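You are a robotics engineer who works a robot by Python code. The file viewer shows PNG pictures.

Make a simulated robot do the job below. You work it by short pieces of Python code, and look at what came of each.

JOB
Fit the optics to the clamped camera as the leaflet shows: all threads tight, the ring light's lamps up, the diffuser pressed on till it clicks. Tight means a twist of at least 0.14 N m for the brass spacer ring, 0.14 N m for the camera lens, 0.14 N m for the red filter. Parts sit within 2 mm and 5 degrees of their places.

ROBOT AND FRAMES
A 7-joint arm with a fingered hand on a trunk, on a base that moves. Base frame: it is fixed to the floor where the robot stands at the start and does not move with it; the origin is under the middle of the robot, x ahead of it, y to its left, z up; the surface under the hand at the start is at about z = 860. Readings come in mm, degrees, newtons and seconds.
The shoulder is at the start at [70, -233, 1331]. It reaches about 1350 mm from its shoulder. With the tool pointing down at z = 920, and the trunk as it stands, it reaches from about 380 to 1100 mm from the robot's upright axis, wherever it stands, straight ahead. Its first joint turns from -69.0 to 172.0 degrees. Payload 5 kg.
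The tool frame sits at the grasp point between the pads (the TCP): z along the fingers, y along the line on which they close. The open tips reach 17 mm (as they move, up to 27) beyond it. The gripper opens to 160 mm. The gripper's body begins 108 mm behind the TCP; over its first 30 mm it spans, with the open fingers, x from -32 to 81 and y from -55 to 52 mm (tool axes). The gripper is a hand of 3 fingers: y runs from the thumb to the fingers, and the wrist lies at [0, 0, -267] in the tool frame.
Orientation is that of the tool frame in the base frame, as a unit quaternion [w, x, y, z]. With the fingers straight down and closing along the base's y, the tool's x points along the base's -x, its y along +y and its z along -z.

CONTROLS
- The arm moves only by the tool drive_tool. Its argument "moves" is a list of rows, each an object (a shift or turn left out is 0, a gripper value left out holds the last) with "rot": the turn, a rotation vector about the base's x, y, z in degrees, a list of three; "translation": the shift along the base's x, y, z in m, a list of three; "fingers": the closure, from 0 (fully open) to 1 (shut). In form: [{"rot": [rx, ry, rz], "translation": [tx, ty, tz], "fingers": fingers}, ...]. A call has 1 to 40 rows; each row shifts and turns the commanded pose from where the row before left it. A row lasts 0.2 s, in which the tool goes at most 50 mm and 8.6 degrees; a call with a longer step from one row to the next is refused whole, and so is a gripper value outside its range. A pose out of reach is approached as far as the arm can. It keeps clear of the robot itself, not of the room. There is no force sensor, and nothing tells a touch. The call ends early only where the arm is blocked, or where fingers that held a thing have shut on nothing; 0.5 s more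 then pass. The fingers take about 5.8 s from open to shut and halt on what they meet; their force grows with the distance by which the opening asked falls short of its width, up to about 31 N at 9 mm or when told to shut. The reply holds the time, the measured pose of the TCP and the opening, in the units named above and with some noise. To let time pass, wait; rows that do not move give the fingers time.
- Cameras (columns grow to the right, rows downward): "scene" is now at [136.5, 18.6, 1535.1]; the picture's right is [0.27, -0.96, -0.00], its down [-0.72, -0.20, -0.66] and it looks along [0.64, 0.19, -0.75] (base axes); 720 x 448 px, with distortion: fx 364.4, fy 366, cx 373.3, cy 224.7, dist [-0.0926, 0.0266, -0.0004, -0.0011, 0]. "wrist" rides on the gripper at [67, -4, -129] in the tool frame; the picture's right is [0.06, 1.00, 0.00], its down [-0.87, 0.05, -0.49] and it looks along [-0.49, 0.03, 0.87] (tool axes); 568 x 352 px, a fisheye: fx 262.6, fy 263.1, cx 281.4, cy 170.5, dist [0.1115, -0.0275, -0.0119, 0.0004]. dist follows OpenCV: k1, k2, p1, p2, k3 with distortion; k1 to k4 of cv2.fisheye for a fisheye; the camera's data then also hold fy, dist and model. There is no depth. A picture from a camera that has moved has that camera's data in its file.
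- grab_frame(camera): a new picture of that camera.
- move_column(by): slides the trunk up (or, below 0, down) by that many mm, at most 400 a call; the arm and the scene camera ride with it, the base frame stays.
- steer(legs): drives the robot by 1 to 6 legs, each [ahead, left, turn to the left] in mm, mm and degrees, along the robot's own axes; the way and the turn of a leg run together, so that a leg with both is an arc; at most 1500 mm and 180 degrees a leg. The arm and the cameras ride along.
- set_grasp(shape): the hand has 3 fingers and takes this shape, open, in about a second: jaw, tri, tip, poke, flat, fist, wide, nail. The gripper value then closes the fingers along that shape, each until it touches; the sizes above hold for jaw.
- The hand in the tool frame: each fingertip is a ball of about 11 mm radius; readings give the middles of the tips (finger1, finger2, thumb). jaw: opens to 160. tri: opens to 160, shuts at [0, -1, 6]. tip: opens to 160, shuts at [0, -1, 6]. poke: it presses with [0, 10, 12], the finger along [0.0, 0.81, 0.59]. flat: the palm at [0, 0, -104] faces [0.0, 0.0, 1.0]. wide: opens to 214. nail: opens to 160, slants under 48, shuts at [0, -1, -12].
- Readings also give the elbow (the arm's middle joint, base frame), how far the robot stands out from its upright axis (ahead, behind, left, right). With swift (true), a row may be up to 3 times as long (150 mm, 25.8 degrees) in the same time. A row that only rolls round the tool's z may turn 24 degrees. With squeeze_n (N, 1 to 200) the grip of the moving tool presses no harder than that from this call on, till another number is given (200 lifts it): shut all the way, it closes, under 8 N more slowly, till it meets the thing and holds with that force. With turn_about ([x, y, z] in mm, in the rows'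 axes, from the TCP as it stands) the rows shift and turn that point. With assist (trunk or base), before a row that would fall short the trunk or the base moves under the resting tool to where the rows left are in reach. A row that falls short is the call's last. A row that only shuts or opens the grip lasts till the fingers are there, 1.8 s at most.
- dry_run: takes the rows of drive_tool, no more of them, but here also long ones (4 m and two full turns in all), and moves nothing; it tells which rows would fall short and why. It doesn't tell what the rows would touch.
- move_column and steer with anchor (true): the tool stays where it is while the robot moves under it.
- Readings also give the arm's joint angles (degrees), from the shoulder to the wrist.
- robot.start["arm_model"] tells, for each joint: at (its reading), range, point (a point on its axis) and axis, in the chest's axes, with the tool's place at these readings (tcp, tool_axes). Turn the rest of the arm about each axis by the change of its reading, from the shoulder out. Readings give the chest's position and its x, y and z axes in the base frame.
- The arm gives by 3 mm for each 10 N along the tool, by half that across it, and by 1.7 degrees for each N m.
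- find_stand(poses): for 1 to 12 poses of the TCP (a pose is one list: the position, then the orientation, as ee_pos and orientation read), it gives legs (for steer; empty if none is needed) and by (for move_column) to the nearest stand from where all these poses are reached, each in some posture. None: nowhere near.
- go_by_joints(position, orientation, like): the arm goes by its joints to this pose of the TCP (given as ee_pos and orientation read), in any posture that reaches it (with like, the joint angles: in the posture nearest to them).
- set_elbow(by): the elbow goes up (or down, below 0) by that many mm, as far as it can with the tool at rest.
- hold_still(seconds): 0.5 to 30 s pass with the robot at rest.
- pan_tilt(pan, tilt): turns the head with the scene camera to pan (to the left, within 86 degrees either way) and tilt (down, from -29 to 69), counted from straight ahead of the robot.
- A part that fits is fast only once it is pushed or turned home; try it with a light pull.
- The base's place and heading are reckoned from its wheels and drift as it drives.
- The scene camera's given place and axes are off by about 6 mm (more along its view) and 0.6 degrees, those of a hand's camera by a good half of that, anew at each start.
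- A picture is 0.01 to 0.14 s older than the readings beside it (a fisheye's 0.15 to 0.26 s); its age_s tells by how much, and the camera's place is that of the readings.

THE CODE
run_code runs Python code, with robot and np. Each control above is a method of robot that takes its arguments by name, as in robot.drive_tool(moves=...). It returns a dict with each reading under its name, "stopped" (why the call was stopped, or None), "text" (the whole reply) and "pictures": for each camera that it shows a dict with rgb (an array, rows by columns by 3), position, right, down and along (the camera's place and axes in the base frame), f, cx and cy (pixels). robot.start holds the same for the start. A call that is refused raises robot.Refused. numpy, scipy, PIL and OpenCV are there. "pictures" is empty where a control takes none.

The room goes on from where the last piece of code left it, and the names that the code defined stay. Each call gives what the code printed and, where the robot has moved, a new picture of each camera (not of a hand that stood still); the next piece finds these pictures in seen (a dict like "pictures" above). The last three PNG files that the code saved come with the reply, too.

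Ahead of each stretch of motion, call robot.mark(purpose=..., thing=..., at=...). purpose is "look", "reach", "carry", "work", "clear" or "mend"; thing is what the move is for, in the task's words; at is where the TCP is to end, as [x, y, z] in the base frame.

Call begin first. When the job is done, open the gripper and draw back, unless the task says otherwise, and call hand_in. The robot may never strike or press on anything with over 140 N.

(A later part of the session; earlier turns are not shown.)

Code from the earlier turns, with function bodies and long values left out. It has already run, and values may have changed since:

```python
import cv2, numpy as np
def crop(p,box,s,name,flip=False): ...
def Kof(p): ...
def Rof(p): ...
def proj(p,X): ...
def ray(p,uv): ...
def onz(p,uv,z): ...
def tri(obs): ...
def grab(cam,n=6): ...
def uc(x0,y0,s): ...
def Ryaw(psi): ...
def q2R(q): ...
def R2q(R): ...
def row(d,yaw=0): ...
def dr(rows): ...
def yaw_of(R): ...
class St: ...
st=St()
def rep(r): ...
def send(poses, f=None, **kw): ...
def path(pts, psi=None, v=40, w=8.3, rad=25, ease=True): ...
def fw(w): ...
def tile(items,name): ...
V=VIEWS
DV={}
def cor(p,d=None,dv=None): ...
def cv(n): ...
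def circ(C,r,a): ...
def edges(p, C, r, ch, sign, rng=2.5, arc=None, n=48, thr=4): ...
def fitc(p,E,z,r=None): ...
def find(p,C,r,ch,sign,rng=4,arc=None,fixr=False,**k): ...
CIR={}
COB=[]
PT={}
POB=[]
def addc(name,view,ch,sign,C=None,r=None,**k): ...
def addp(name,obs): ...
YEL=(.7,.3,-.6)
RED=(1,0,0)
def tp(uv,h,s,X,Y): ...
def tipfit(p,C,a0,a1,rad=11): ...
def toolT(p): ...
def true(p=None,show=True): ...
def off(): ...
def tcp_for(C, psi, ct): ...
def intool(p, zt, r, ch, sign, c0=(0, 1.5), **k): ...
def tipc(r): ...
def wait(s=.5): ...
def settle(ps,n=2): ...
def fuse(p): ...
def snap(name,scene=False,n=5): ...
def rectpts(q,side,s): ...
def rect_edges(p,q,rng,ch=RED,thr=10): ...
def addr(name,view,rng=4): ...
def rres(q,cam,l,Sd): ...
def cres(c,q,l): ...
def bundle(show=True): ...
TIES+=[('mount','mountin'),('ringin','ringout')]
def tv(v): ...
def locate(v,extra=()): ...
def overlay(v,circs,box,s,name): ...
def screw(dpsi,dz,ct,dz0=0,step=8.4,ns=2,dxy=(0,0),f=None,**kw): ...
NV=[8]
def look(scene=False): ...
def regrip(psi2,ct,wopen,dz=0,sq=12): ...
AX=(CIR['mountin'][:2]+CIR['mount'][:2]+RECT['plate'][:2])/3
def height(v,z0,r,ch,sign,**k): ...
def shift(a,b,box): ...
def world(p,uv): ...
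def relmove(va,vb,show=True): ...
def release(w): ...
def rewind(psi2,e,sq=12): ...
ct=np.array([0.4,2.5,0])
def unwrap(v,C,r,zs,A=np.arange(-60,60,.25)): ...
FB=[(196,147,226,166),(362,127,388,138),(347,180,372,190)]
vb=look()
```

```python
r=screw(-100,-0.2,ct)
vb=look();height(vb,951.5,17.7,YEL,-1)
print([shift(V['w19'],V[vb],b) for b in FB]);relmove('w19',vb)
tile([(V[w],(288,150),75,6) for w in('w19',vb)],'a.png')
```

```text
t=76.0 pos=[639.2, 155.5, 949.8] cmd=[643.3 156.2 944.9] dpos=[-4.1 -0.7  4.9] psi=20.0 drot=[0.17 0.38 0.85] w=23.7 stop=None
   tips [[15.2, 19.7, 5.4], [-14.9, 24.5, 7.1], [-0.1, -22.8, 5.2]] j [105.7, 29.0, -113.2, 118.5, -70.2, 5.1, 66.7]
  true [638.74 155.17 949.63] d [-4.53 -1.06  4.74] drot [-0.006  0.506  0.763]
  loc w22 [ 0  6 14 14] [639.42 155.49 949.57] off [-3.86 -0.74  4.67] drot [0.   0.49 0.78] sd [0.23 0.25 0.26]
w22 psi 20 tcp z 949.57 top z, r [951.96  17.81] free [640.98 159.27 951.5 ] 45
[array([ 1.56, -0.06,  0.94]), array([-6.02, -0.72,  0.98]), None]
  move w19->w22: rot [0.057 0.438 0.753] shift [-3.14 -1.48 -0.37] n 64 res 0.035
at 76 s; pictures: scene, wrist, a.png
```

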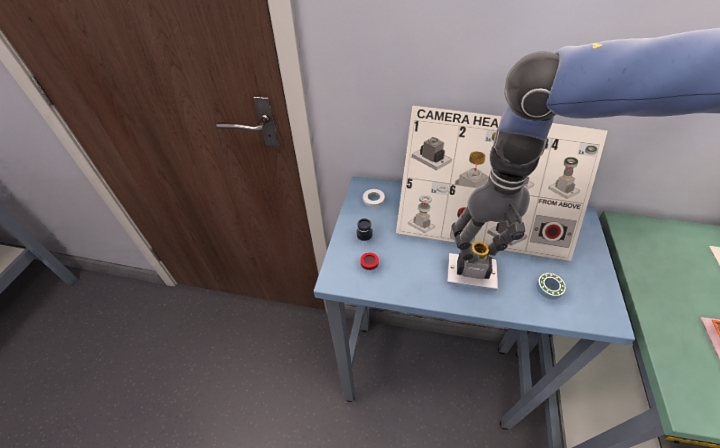

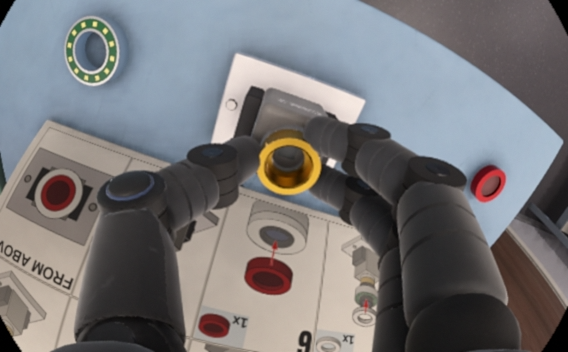

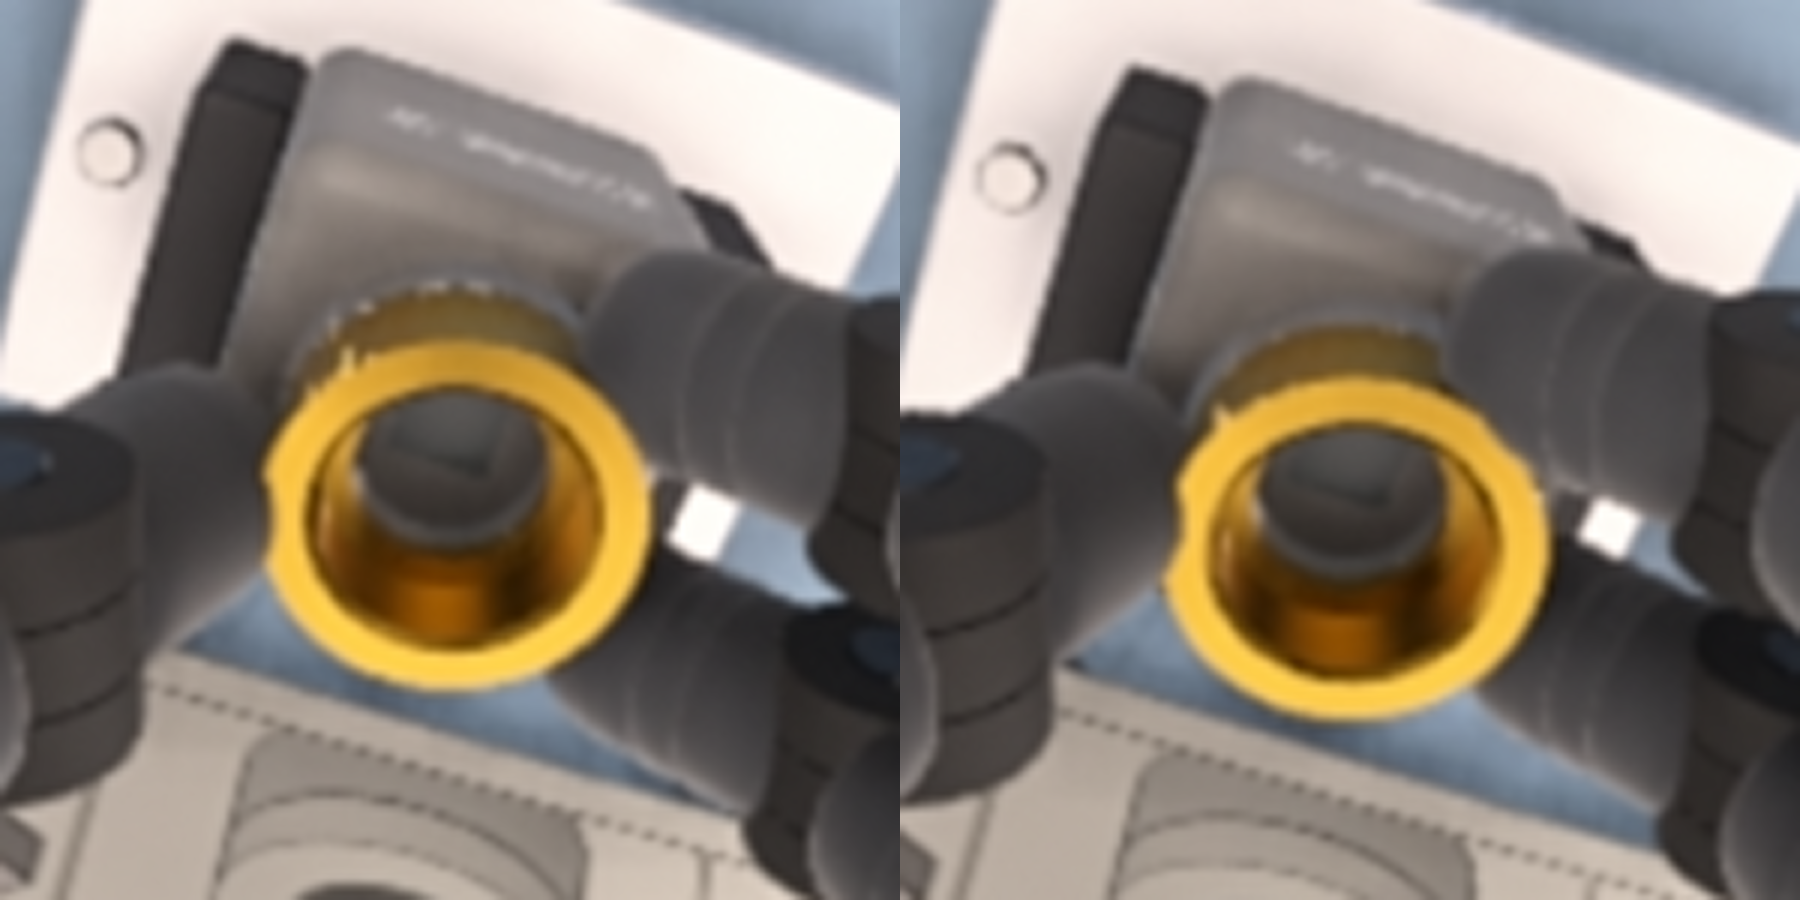

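```python
robot.mark(purpose='clear',thing='brass spacer ring',at=[641,159,990])
v=release(56);height(v,951.5,17.7,YEL,-1)
addc('sp_on',v,YEL,-1,np.r_[AX,951.4],17.7);CIR.pop('sp_on');COB[:]=[o for o in COB if o[0]!='sp_on']
tile([(V['w9'],(58,197),32,10),(V['w2'],(192,319),16,20),(V['w1'],(500,97),16,20)],'a.png')
crop(V[v],(200,50,380,200),8,'b.png')
```

```text
t=77.2 pos=[644.3, 156.8, 950.0] cmd=[643.3 156.2 944.9] dpos=[1.  0.6 5.1] psi=20.0 drot=[0.21 0.15 0.15] w=57.4 stop=None
   tips [[14.9, 41.2, 6.7], [-15.5, 37.0, 5.5], [0.1, -39.8, 5.3]] j [105.8, 29.0, -113.1, 118.4, -70.1, 4.9, 67.1]
  true [642.68 156.47 950.34] d [-0.59  0.24  5.44] drot [0.132 0.174 0.276]
  loc w23 [ 2  8 14 13] [643.35 156.18 950.37] off [ 0.08 -0.05  5.47] drot [0.12 0.17 0.25] sd [0.24 0.24 0.23]
  move w22->w23: rot [ 0.066 -0.2   -0.59 ] shift [4.21 0.75 0.65] n 68 res 0.033
w23 psi 20 tcp z 950.37 top z, r [951.55  17.84] free [640.79 159.14 951.5 ] 46
sp_on w23 46 [640.83 159.17 951.4 ] 17.86 0.04
at 77 s; pictures: scene, wrist, a.png, b.png
```

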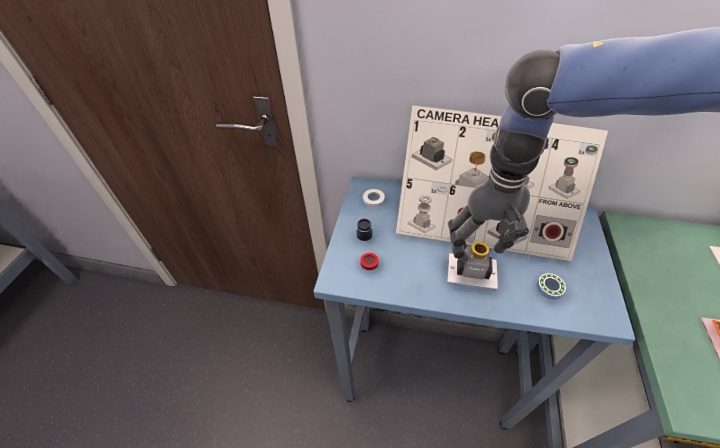

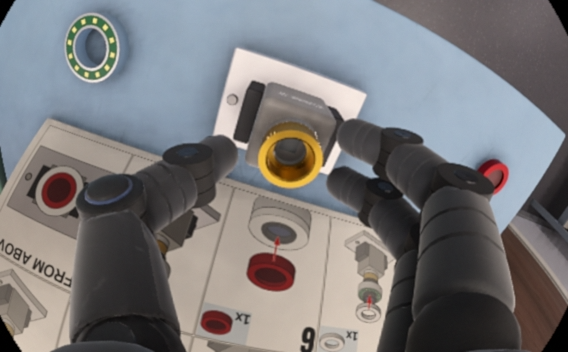

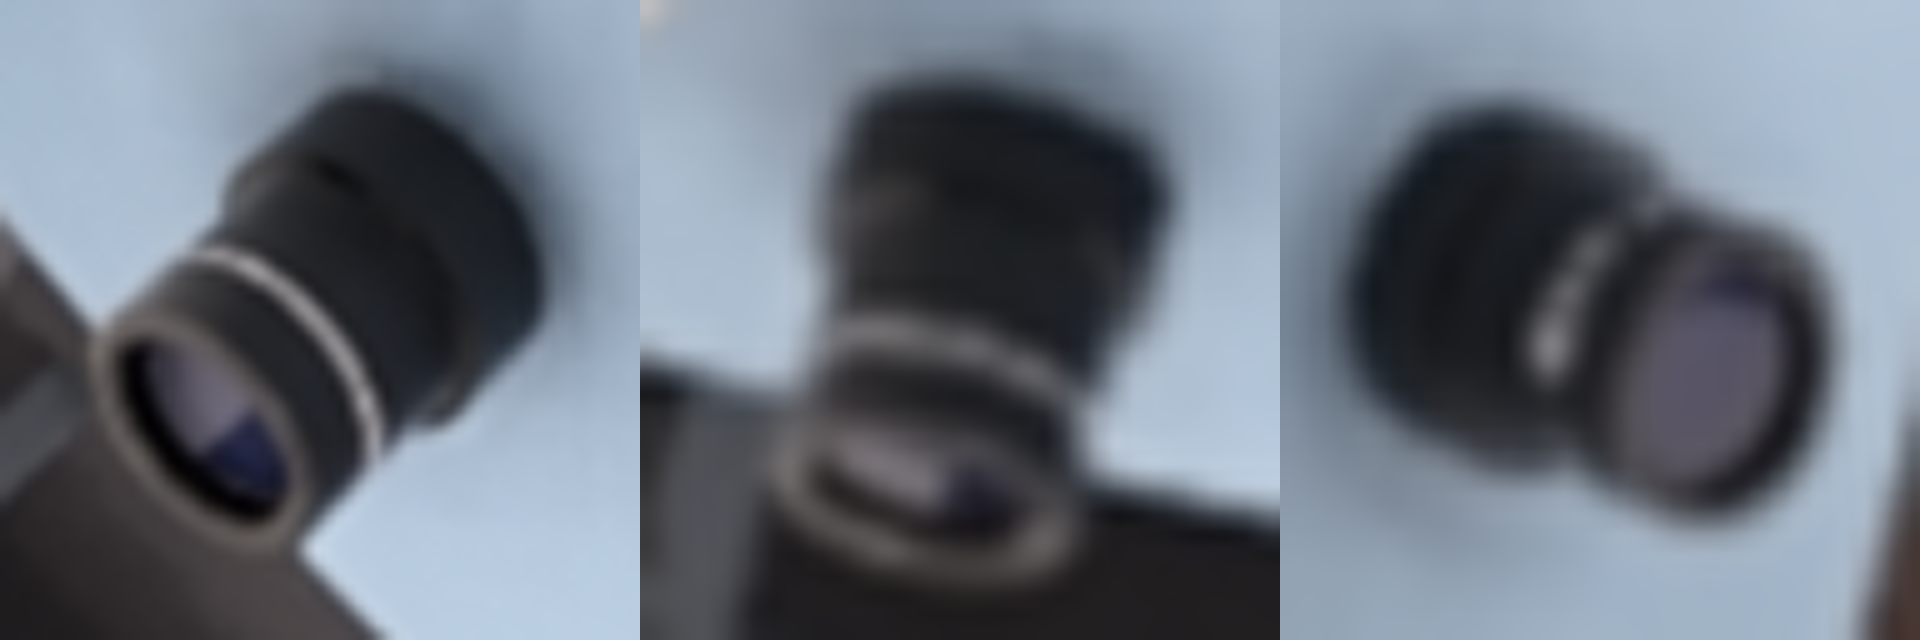

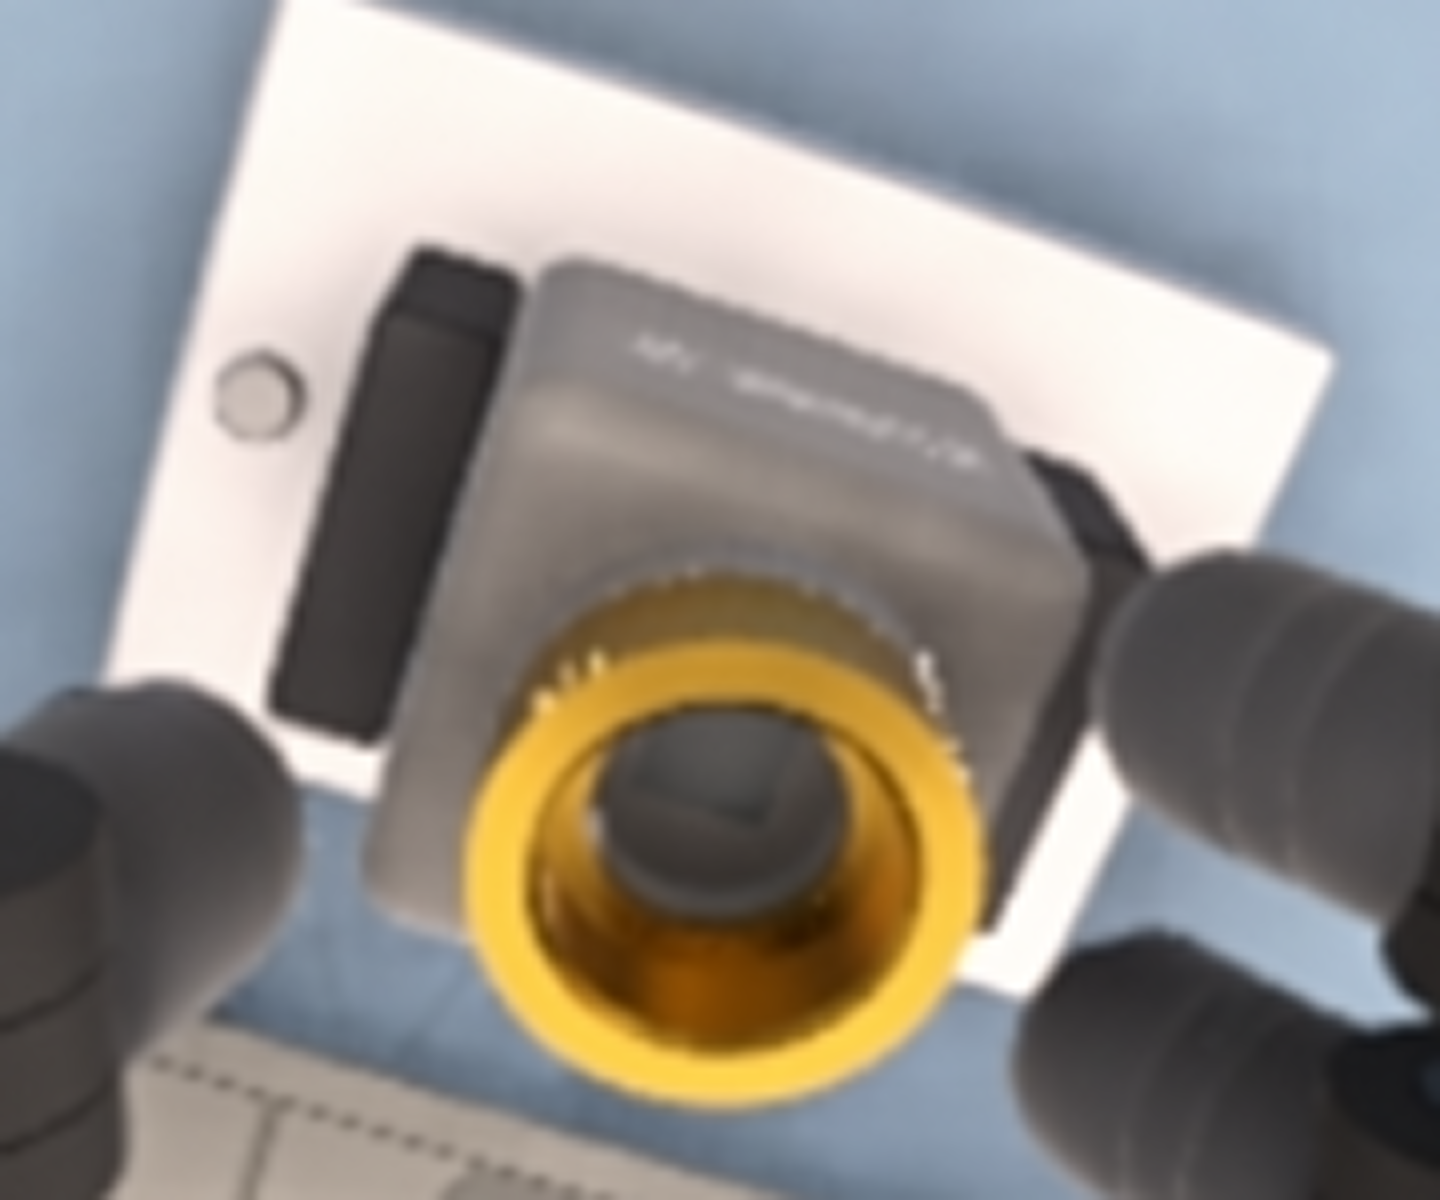

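```python
ZS=951.4
obs={'w9':tp((58,197),32,10,200,430),'w2':tp((192,319),16,20,285,487),'w1':tp((500,97),16,20,425,372)}
X,e=tri([(cv(k),u) for k,u in obs.items()]);print(X,e);LENS=X
for k,u in obs.items(): print(k,onz(cv(k),u,X[2]))
overlay('w9',[(X,16),(X-[0,0,26],16),(X-[0,0,26],19),(X-[0,0,42],19)],(25,165,95,230),14,'a.png')
REDC=(1,-.5,-.5)
X,e=tri([(cv('w12'),np.array([206,280.])),(cv('w13'),np.array([493,179.])),(cv('w1'),np.array([494.5,56.3]))]);print('filter',X,e);FIL=X
print(tri([(cv('w1'),np.array([464.5,101])),(cv('w2'),np.array([190,292.5]))]))
tile([(V['w12'],(206,278),24,12),(V['w13'],(491,178),24,12)],'b.png')
dr([row(np.array([680,430,900])-st.p,0)]+[row([0,0,0],10)]*30)
```

```text
[683.54026749 421.08259054 907.90053979] [array([ 1.6, -0.8]), array([-0.1,  0.5]), array([0.3, 0.4])]
w9 [[683.92795404 424.90931476 907.90053979]]
w2 [[683.70045389 418.47572552 907.90053979]]
w1 [[682.85662316 419.810738   907.90053979]]
filter [605.39203353 395.77017154 872.10644049] [array([0.1, 0.2]), array([-0.9,  0. ]), array([ 0.3, -0.1])]
(array([707.13186819, 344.82373403, 871.96864387]), [array([-0.2, -1.1]), array([-1.1,  0.2])])
would fall short: row 29, 30, 31 (row 29: joint 3, 7 at its end (1 is at the shoulder); short by 2.0 mm and 12.0 degrees; another posture of the arm reaches the last pose; with assist the robot looks for a place from which the rows are in reach)
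at 77 s; pictures: scene, wrist, a.png, b.png
```

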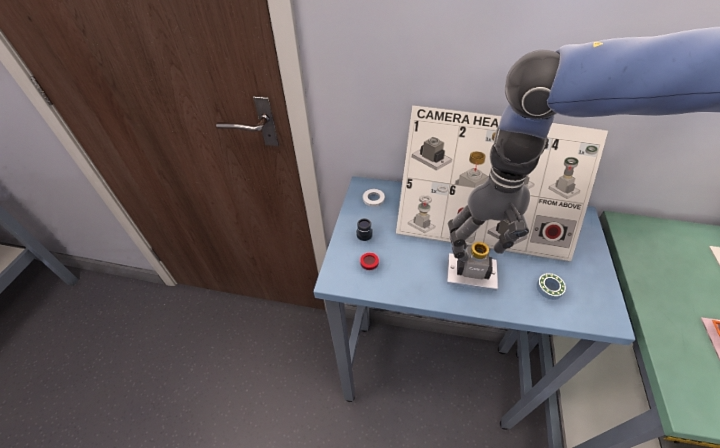

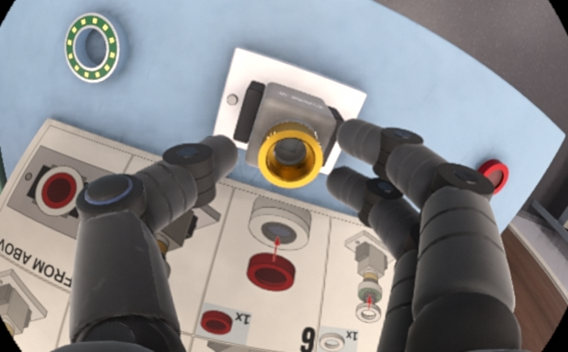

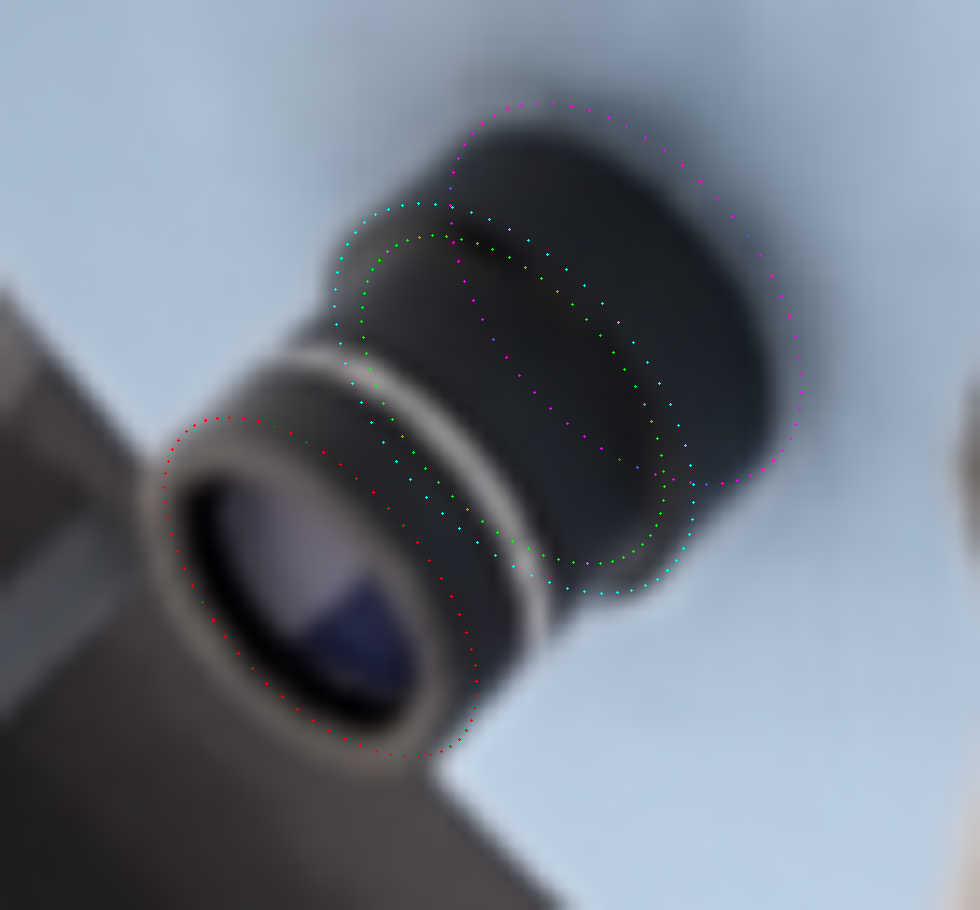

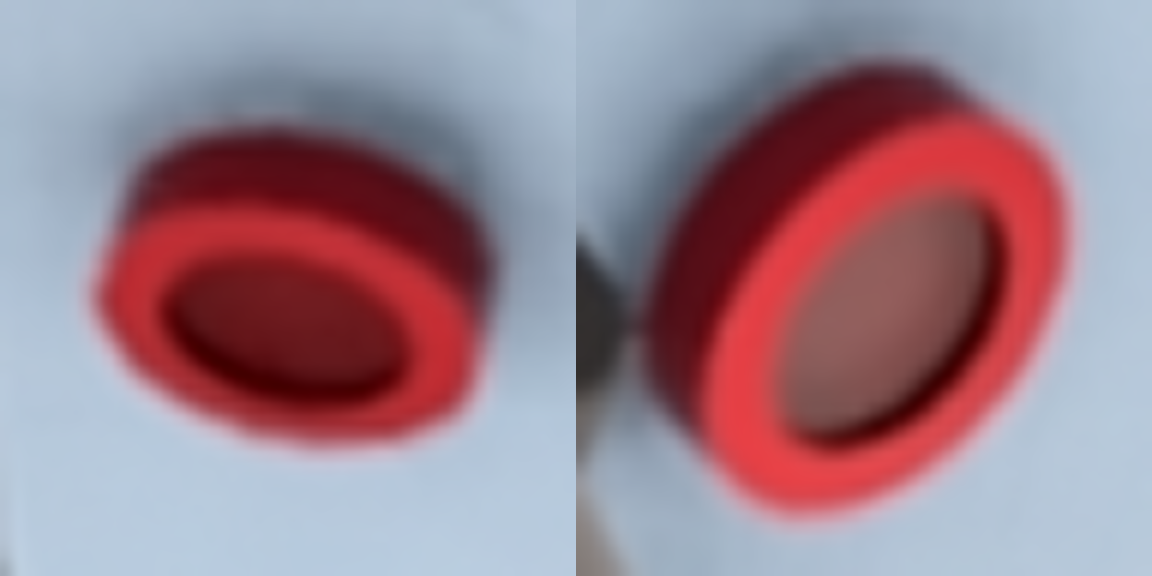

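```python
robot.mark(purpose='reach',thing='camera lens',at=[681,422,880])
o=np.array([-1.2,0.8,4.])
h=np.r_[tcp_for((683.3,422),270,ct),945]-o
up=[(st.p+[0,0,z],st.psi+a) for z,a in((7,2),(20,8),(32,16))]
sp,ss=st.p.copy(),st.psi;st.p,st.psi=up[-1]
ps=path([st.p+[0,40,12],h+[-8,-30,45],h],psi=270,rad=40);st.p,st.psi=sp,ss
print(len(ps))
r=send(settle(up+ps),f=fw(54))
NV[0]+=1;v=f'w{NV[0]}';p=snap(v,True);print(v)
crop(p,(0,0,568,352),2.5,'a.png')
overlay(v,[(LENS,16)],(220,60,360,190),9,'b.png')
```

```text
30
t=84.4 pos=[681.9, 422.5, 946.4] cmd=[682.  420.8 941. ] dpos=[-0.1  1.7  5.4] psi=270.0 drot=[-0.08  0.24 -0.16] w=55.6 stop=None
   tips [[14.9, 38.0, 5.9], [-15.7, 37.1, 5.7], [-0.3, -38.7, 4.9]] j [118.3, -6.3, -129.8, 98.9, -44.0, 21.8, -166.0]
  true [680.97 422.73 946.17] d [-1.03  1.93  5.17] drot [-0.146  0.311 -0.055]
w24
at 84 s; pictures: scene, wrist, a.png, b.png
```

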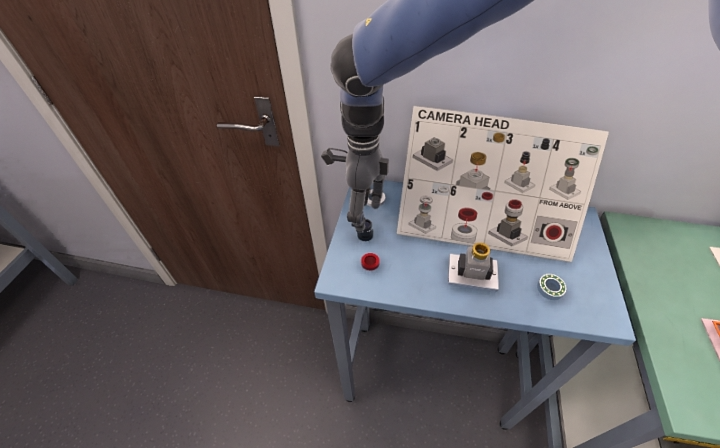

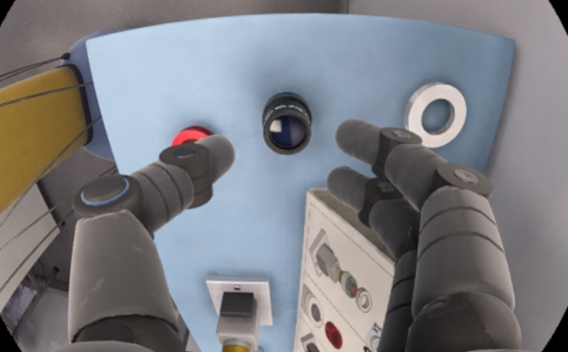

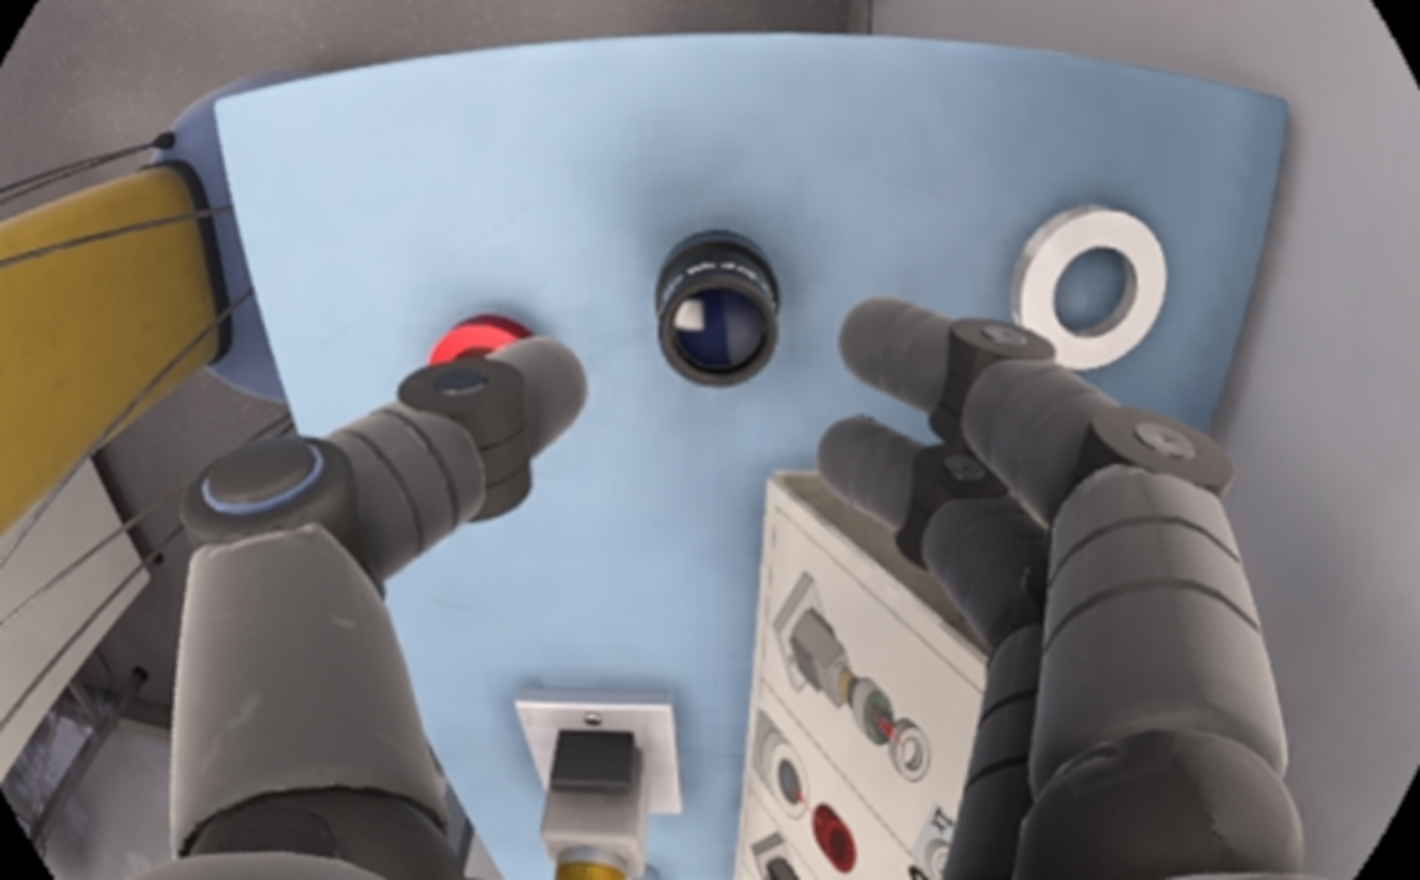

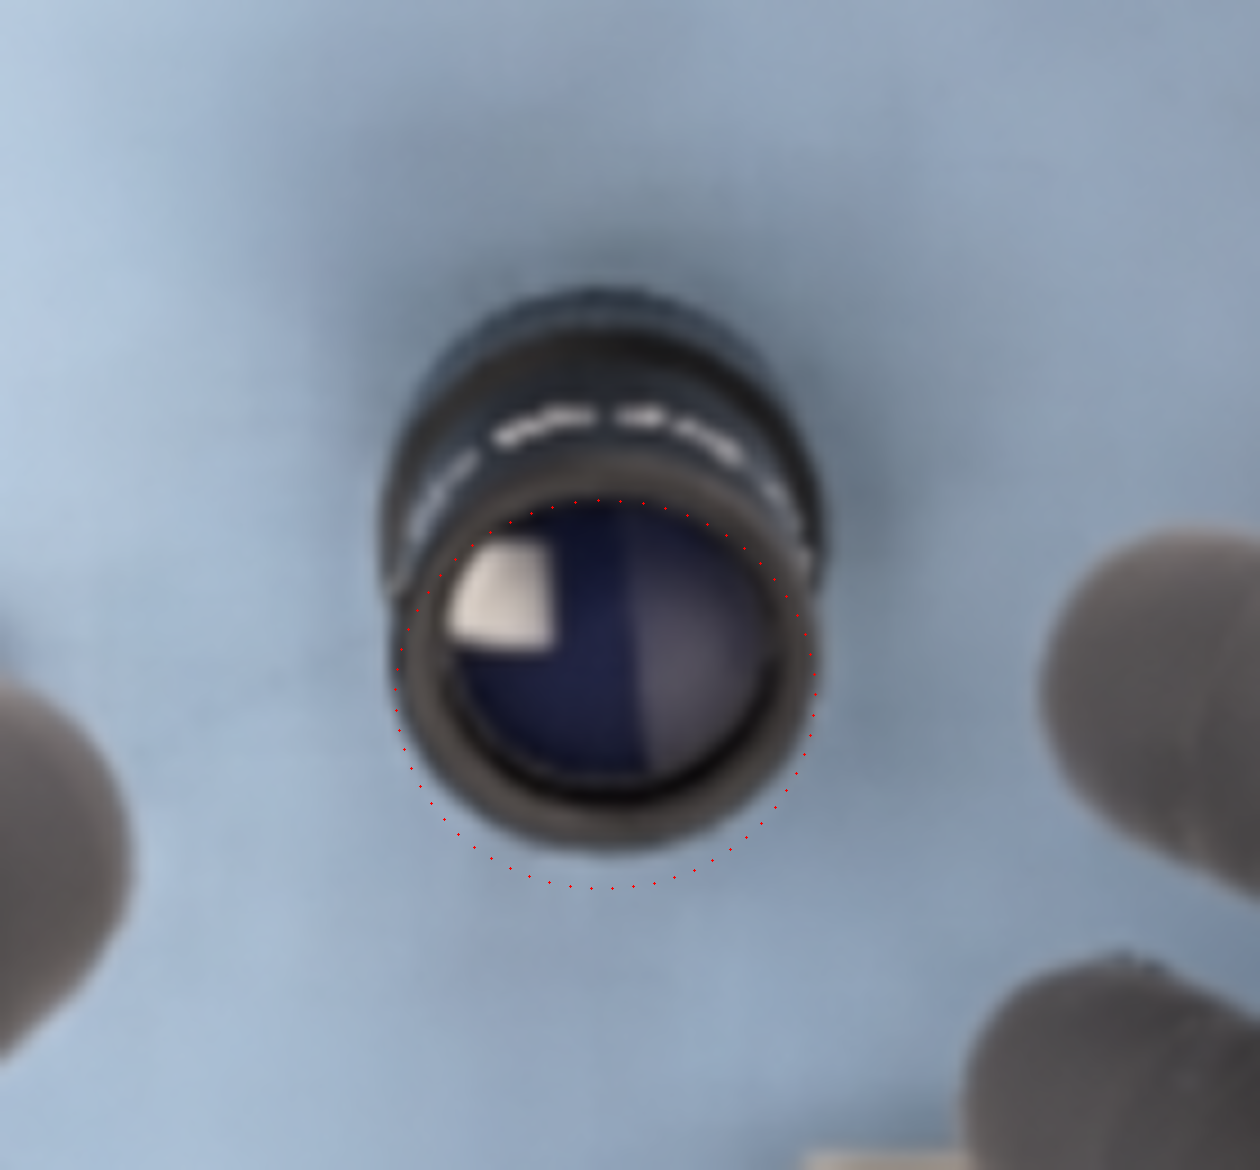

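```python
BLU=(0,.3,.7)
addc('lens','w24',BLU,1,(683.6,424.5,908),16,arc=[(85,275)])
addc('lensin','w24',(.6,.4,0),1,(683.6,424.5,908),12.7,arc=[(100,260)],rng=2)
addc('lensin','w9',(.6,.4,0),1,(683.9,424.9,908),12.7,arc=[(90,270)],rng=1.5)
TIES.append(('lens','lensin'))
addp('lens_c',{'w9':tp((58,197),32,10,200,430),'w2':tp((192,319),16,20,285,487),'w1':tp((500,97),16,20,425,372),'w24':proj(cv('w24'),CIR['lens'][:3])[0]})
for w in ('w1','w12','w13','w18','w19'): addc('filter',w,REDC,-1,FIL,21,rng=2.5)
addc('filter','w24',REDC,-1,FIL,21,arc=[(15,100)],rng=3,fixr=True)
addc('diff','w24',RED,-1,(803,437,868),29,rng=6)
addr('plate','w24')
a=uc(0,0,2.5)
addp('tab_nl',{'w24':a(214,102),'w1':np.array([528.8,21]),'w2':a(651,847),'w13':np.array([566,135.5]),'w12':np.array([241,324.])})
addp('leaf_l',{'w24':a(768,478),'w1':np.array([465.5,101]),'w2':a(475,732)})
bundle()
```

```text
lens w24 26 [683.25 424.4  908.  ] 16.27 0.07
lensin w24 22 [683.56 425.4  908.  ] 13.41 0.03
lensin w9 25 [683.76 424.3  908.  ] 12.5 0.16
filter w1 48 [605.9  393.24 872.11] 21.99 0.76
filter w12 48 [605.34 398.18 872.11] 21.68 0.21
filter w13 48 [606.27 398.26 872.11] 21.81 0.16
filter w18 48 [604.78 397.98 872.11] 21.63 0.25
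filter w19 48 [606.14 397.56 872.11] 21.72 0.15
Traceback (most recent call last):
  File "code10", line 35, in find
    E=edges(p,C,r,ch,sign,g,arc,**k); C,r,e=fitc(p,E,C[2],r if fixr else None)
                                            ~~~~^^^^^^^^^^^^^^^^^^^^^^^^^^^^^^
  File "code10", line 28, in fitc
    X=onz(p,E,z)[:,:2]; c=X.mean(0)
      ~~~^^^^^^^
  File "code2", line 23, in onz
    v=ray(p,uv); o=np.array(p['position'],float); return o+v*((z-o[2])/v[:,2:3])
  File "code2", line 20, in ray
    n=n.reshape(-1,2); v=np.c_[n,np.ones(len(n))]@Rof(p)
      ^^^^^^^^^
AttributeError: 'NoneType' object has no attribute 'reshape'
at 84 s; pictures: none, as the robot has not moved
```

```python
COB[:]=[o for o in COB if o[:2]!=('filter','w1')]
addc('diff','w24',RED,-1,onz(cv('w24'),uc(0,0,2.5)(1095,289),868)[0],29,rng=4)
addr('plate','w24')
a=uc(0,0,2.5)
addp('tab_nl',{'w24':a(214,102),'w1':np.array([528.8,21]),'w2':a(651,847),'w13':np.array([566,135.5]),'w12':np.array([241,324.])})
addp('leaf_l',{'w24':a(768,478),'w1':np.array([465.5,101]),'w2':a(475,732)})
bundle()
for n,v,u in POB: print(n,v,(proj(cv(v),PT[n])[0]-u).round(1))
X=CIR['lens'][:3]
overlay('w24',[(X,16),(X-[0,0,28],19),(X-[0,0,42],19)],(240,80,340,170),10,'a.png')
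overlay('w9',[(X,16),(X-[0,0,28],19),(X-[0,0,42],19)],(25,165,95,230),14,'b.png')
X=CIR['diff'][:3]
overlay('w24',[(X,CIR['diff'][3]),(X,16.5),(X-[0,0,8],16.5),(X-[0,0,8],CIR['diff'][3])],(395,70,480,160),12,'c.png')
```

```text
diff w24 43 [817.72 435.44 868.  ] 29.67 0.09
plate w24 [14 14 11  3]
rms 0.4876844588062572
[-0.08 -0.08 -0.02 -0.68  0.19 -0.  ] [0.06 0.06 0.07 0.25 0.83 1.38]
spacer [ 692.59 -123.17  879.85   17.55] [0.41 0.43 1.7  0.07]
ringin [644.05 -15.58 878.48  16.33] [0.27 0.26 1.63 0.04]
ringout [644.02 -15.53 878.46  29.14] [0.28 0.27 1.63 0.07]
mount [640.56 158.87 937.61  17.73] [0.19 0.23 1.64 0.07]
mountin [640.6  159.2  937.51  12.97] [0.2  0.23 1.64 0.07]
lens [683.4  424.16 907.41  16.44] [0.44 0.53 1.68 0.18]
lensin [683.51 424.21 907.4   12.94] [0.44 0.53 1.68 0.18]
filter [605.83 395.13 873.79  21.44] [0.45 1.17 1.84 0.11]
diff [821.23 433.87 862.32  30.36] [0.82 0.7  0.65 0.19]
leaf_r [730.54 -68.13 866.32]
pl_nr [605.86 100.29 873.47]
tab_nr [ 560.21 -187.79  861.6 ]
bolt_l [636.63 205.02 876.36]
lens_c [683.36 423.77 907.2 ]
tab_nl [504.16 487.34 862.18]
leaf_l [708.09 351.43 868.  ]
plate [640.65 159.21 872.76   4.87  39.77  54.91]
w1 [-0.02 -0.    0.11  0.26 -0.08  0.33]
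w10 [-0.03 -0.   -0.1  -0.68 -0.14 -0.2 ]
w11 [-0.03  0.   -0.02 -0.39 -0.03 -1.34]
w12 [ 0.01  0.03 -0.12 -0.24 -0.24  0.01]
w13 [ 0.02 -0.01 -0.2   0.02  0.03  0.17]
w14 [-0.01 -0.03  0.04  0.04 -0.51 -0.55]
w15 [ 0.03  0.    0.03  0.31 -0.51  0.15]
w16 [ 0.01 -0.02  0.   -0.49 -0.23 -0.52]
w17 [ 0.    0.01  0.01  0.42 -0.04 -0.11]
w18 [ 0.01  0.03 -0.05  0.07 -0.29  0.13]
w19 [ 0.01 -0.01  0.07  0.17 -0.1   0.11]
w2 [-0.01 -0.06  0.09  0.15 -1.78  1.49]
w20 [-0.02  0.    0.02  0.37  0.52  0.97]
w21 [ 0.01  0.04 -0.02  0.56 -0.18  0.25]
w22 [-0.01  0.01 -0.01  0.06  0.4   0.18]
w23 [-0.   -0.02  0.01 -0.42  0.29 -0.06]
w24 [ 0.11 -0.01 -0.02 -0.04  0.43  0.49]
w3 [0.04 0.05 0.27 0.04 0.12 1.28]
w4 [ 0.01  0.03  0.03  0.29 -0.38  0.09]
w5 [0.01 0.03 0.01 0.04 0.02 0.61]
w6 [-0.01 -0.01  0.   -0.07  0.75 -0.62]
w7 [-0.04  0.    0.01 -0.01  0.17 -0.9 ]
w8 [-0.07 -0.02  0.04 -0.38  0.57 -0.52]
w9 [-0.   -0.03  0.01  0.08 -0.05  0.55]
leaf_r w1 [0.5 0.2]
leaf_r w2 [-0.  0.]
leaf_r w3 [0.1 0.2]
pl_nr w1 [-0.1  0. ]
pl_nr w2 [0.1 0.2]
pl_nr w3 [ 0.1 -0. ]
tab_nr w2 [0.1 0.3]
tab_nr w3 [ 0.3 -0.1]
bolt_l w6 [0. 0.]
bolt_l w7 [-0. -0.]
lens_c w9 [ 0.8 -0.3]
lens_c w2 [-0.   0.6]
lens_c w1 [1.  0.5]
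lens_c w24 [0.1 0. ]
tab_nl w24 [-0.5 -0.2]
tab_nl w1 [-0.5  0.1]
tab_nl w2 [-0.3  0.3]
tab_nl w13 [-1.4  0.5]
tab_nl w12 [1.2 0.1]
leaf_l w24 [-0.1  0. ]
leaf_l w1 [ 0.1 -0.7]
leaf_l w2 [-1.2 -0.1]
at 84 s; pictures: a.png, b.png, c.png
```

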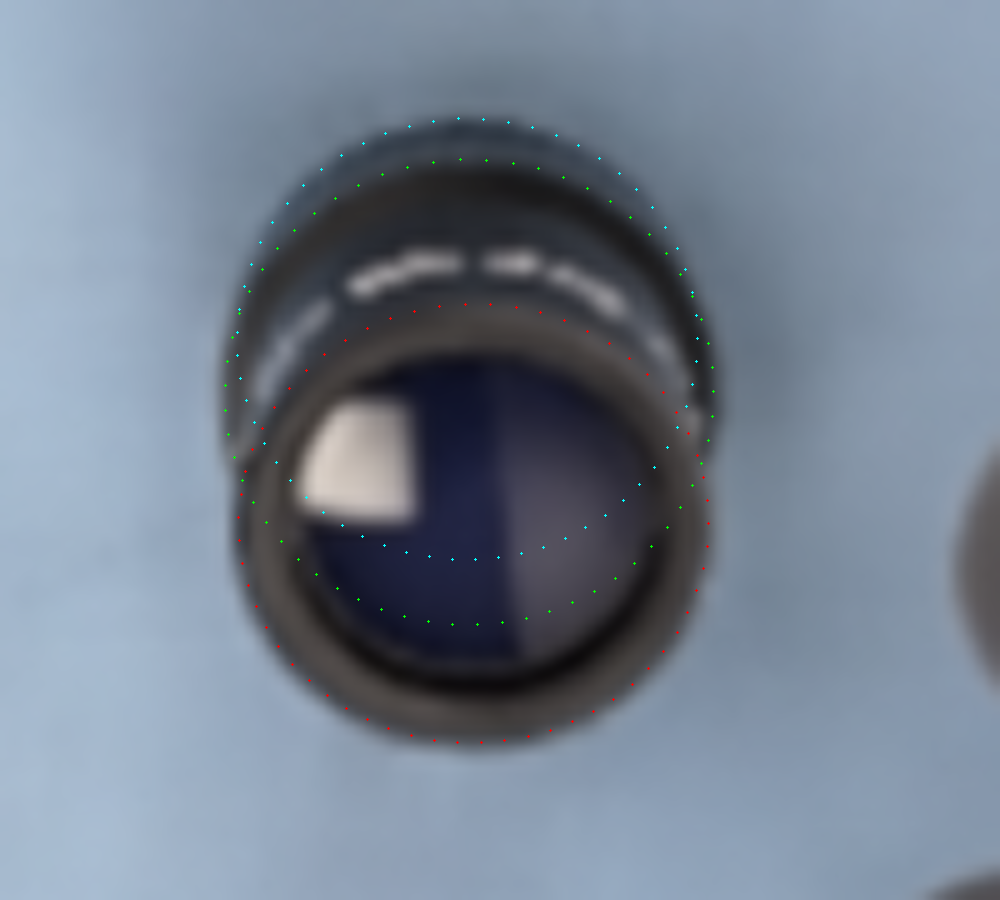

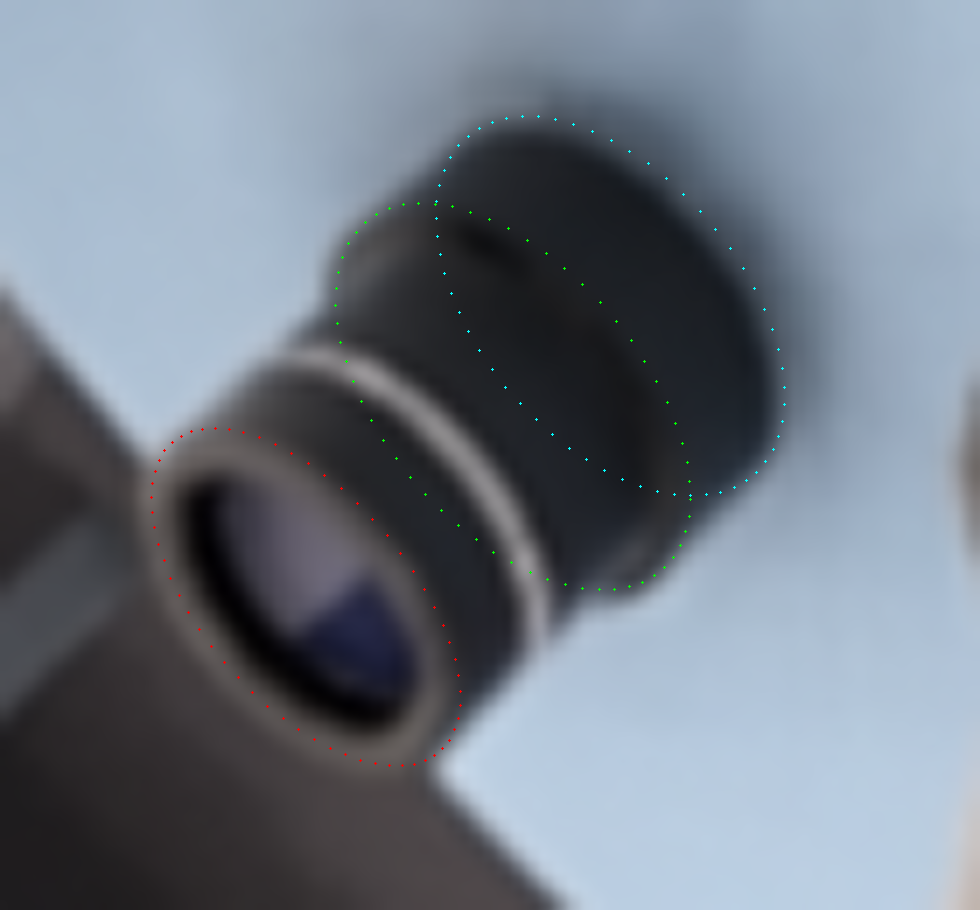

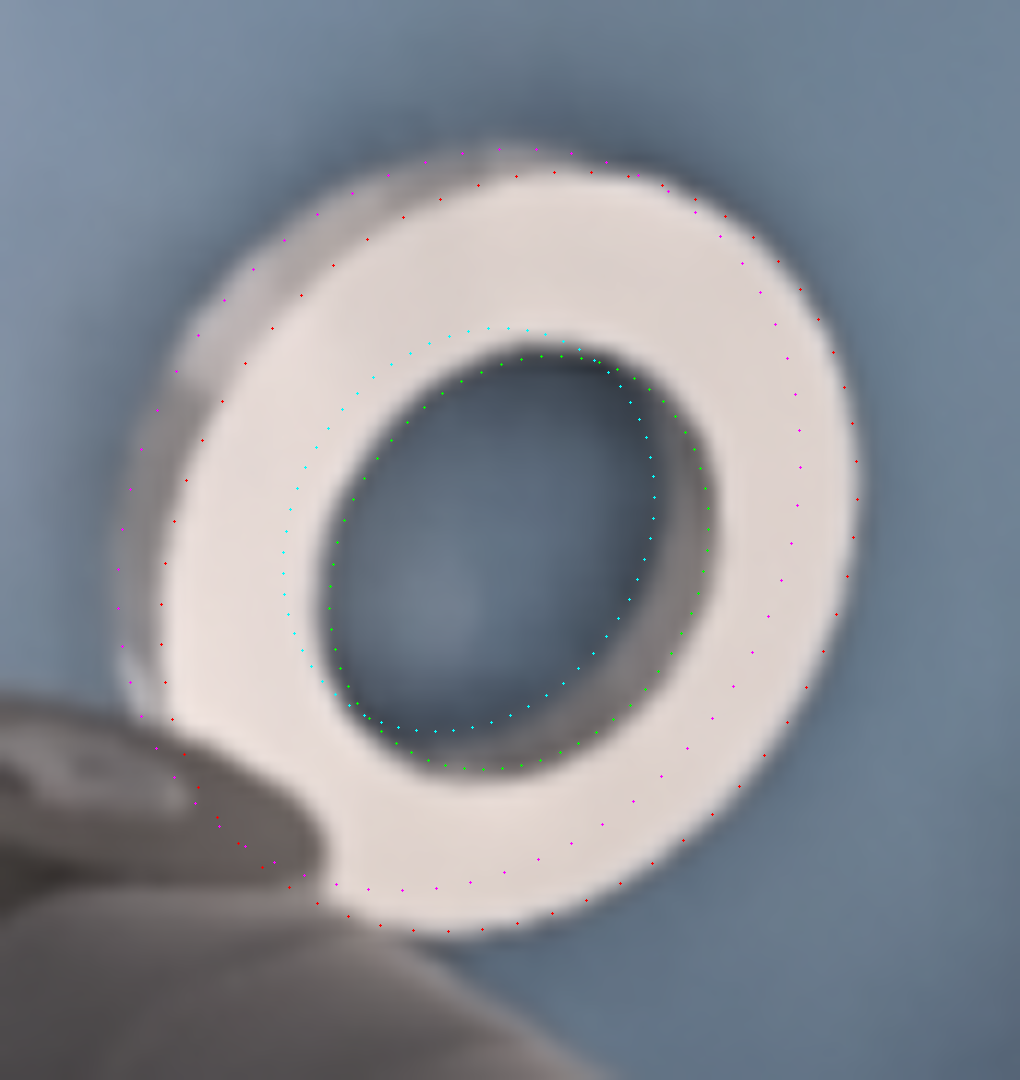

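```python
DE=[o for o in COB if o[0]=='diff'][0][2];COB[:]=[o for o in COB if o[0]!='diff'];CIR.pop('diff');DIFF,RD,_=fitc(cv('w24'),DE,869.7);print(DIFF,RD)
AX=np.array([640.65,159.15]);ZS=951.6
o=tv('w24')[0]-st.p;print(o)
ctl=np.array([0.2,2.3,0])
g=np.r_[tcp_for(CIR['lens'],270,ctl),879.6]
r=send(settle(path([g-o],v=20)),f=fw(48))
def shot(scene=False):
    NV[0]+=1;v=f'w{NV[0]}';snap(v,scene);DV[v]=np.zeros(6);return v
v=shot()
c2,rr,_=intool(V[v],-27.8,16.3,BLU,1,c0=(0.2,2.3),arc=[(120,240)],rng=6,fixr=True)
c2,rr,_=intool(V[v],-27.8,12.9,(.6,.4,0),1,c0=c2,rng=3)
addr('plate',v)
X=CIR['lens'][:3]
overlay(v,[(X,16.3),(X-[0,0,28],19),(X-[0,0,42],19)],(200,90,380,230),8,'a.png')
```

```text
[816.22004772 435.78331099 869.7       ] 29.30055479838012
[-1.08647709  1.55595658  4.83401069]
t=85.9 pos=[681.7, 423.4, 879.5] cmd=[682.2 422.4 874.8] dpos=[-0.5  1.   4.7] psi=270.0 drot=[-0.24  0.24 -0.16] w=49.6 stop=None
   tips [[15.3, 36.1, 6.6], [-14.8, 34.2, 5.7], [0.5, -35.8, 5.1]] j [113.1, -7.9, -132.4, 96.9, -42.7, 17.9, -166.5]
  true [680.85 424.79 879.77] d [-1.34  2.39  5.  ] drot [-0.048  0.394 -0.186]
  in tool [  0.2    2.78 -27.8 ] r 16.3 17 0.06
  in tool [  0.56   3.   -27.8 ] r 12.85 38 0.18
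plate w25 [ 6 14  7  0]
at 86 s; pictures: scene, wrist, a.png
```

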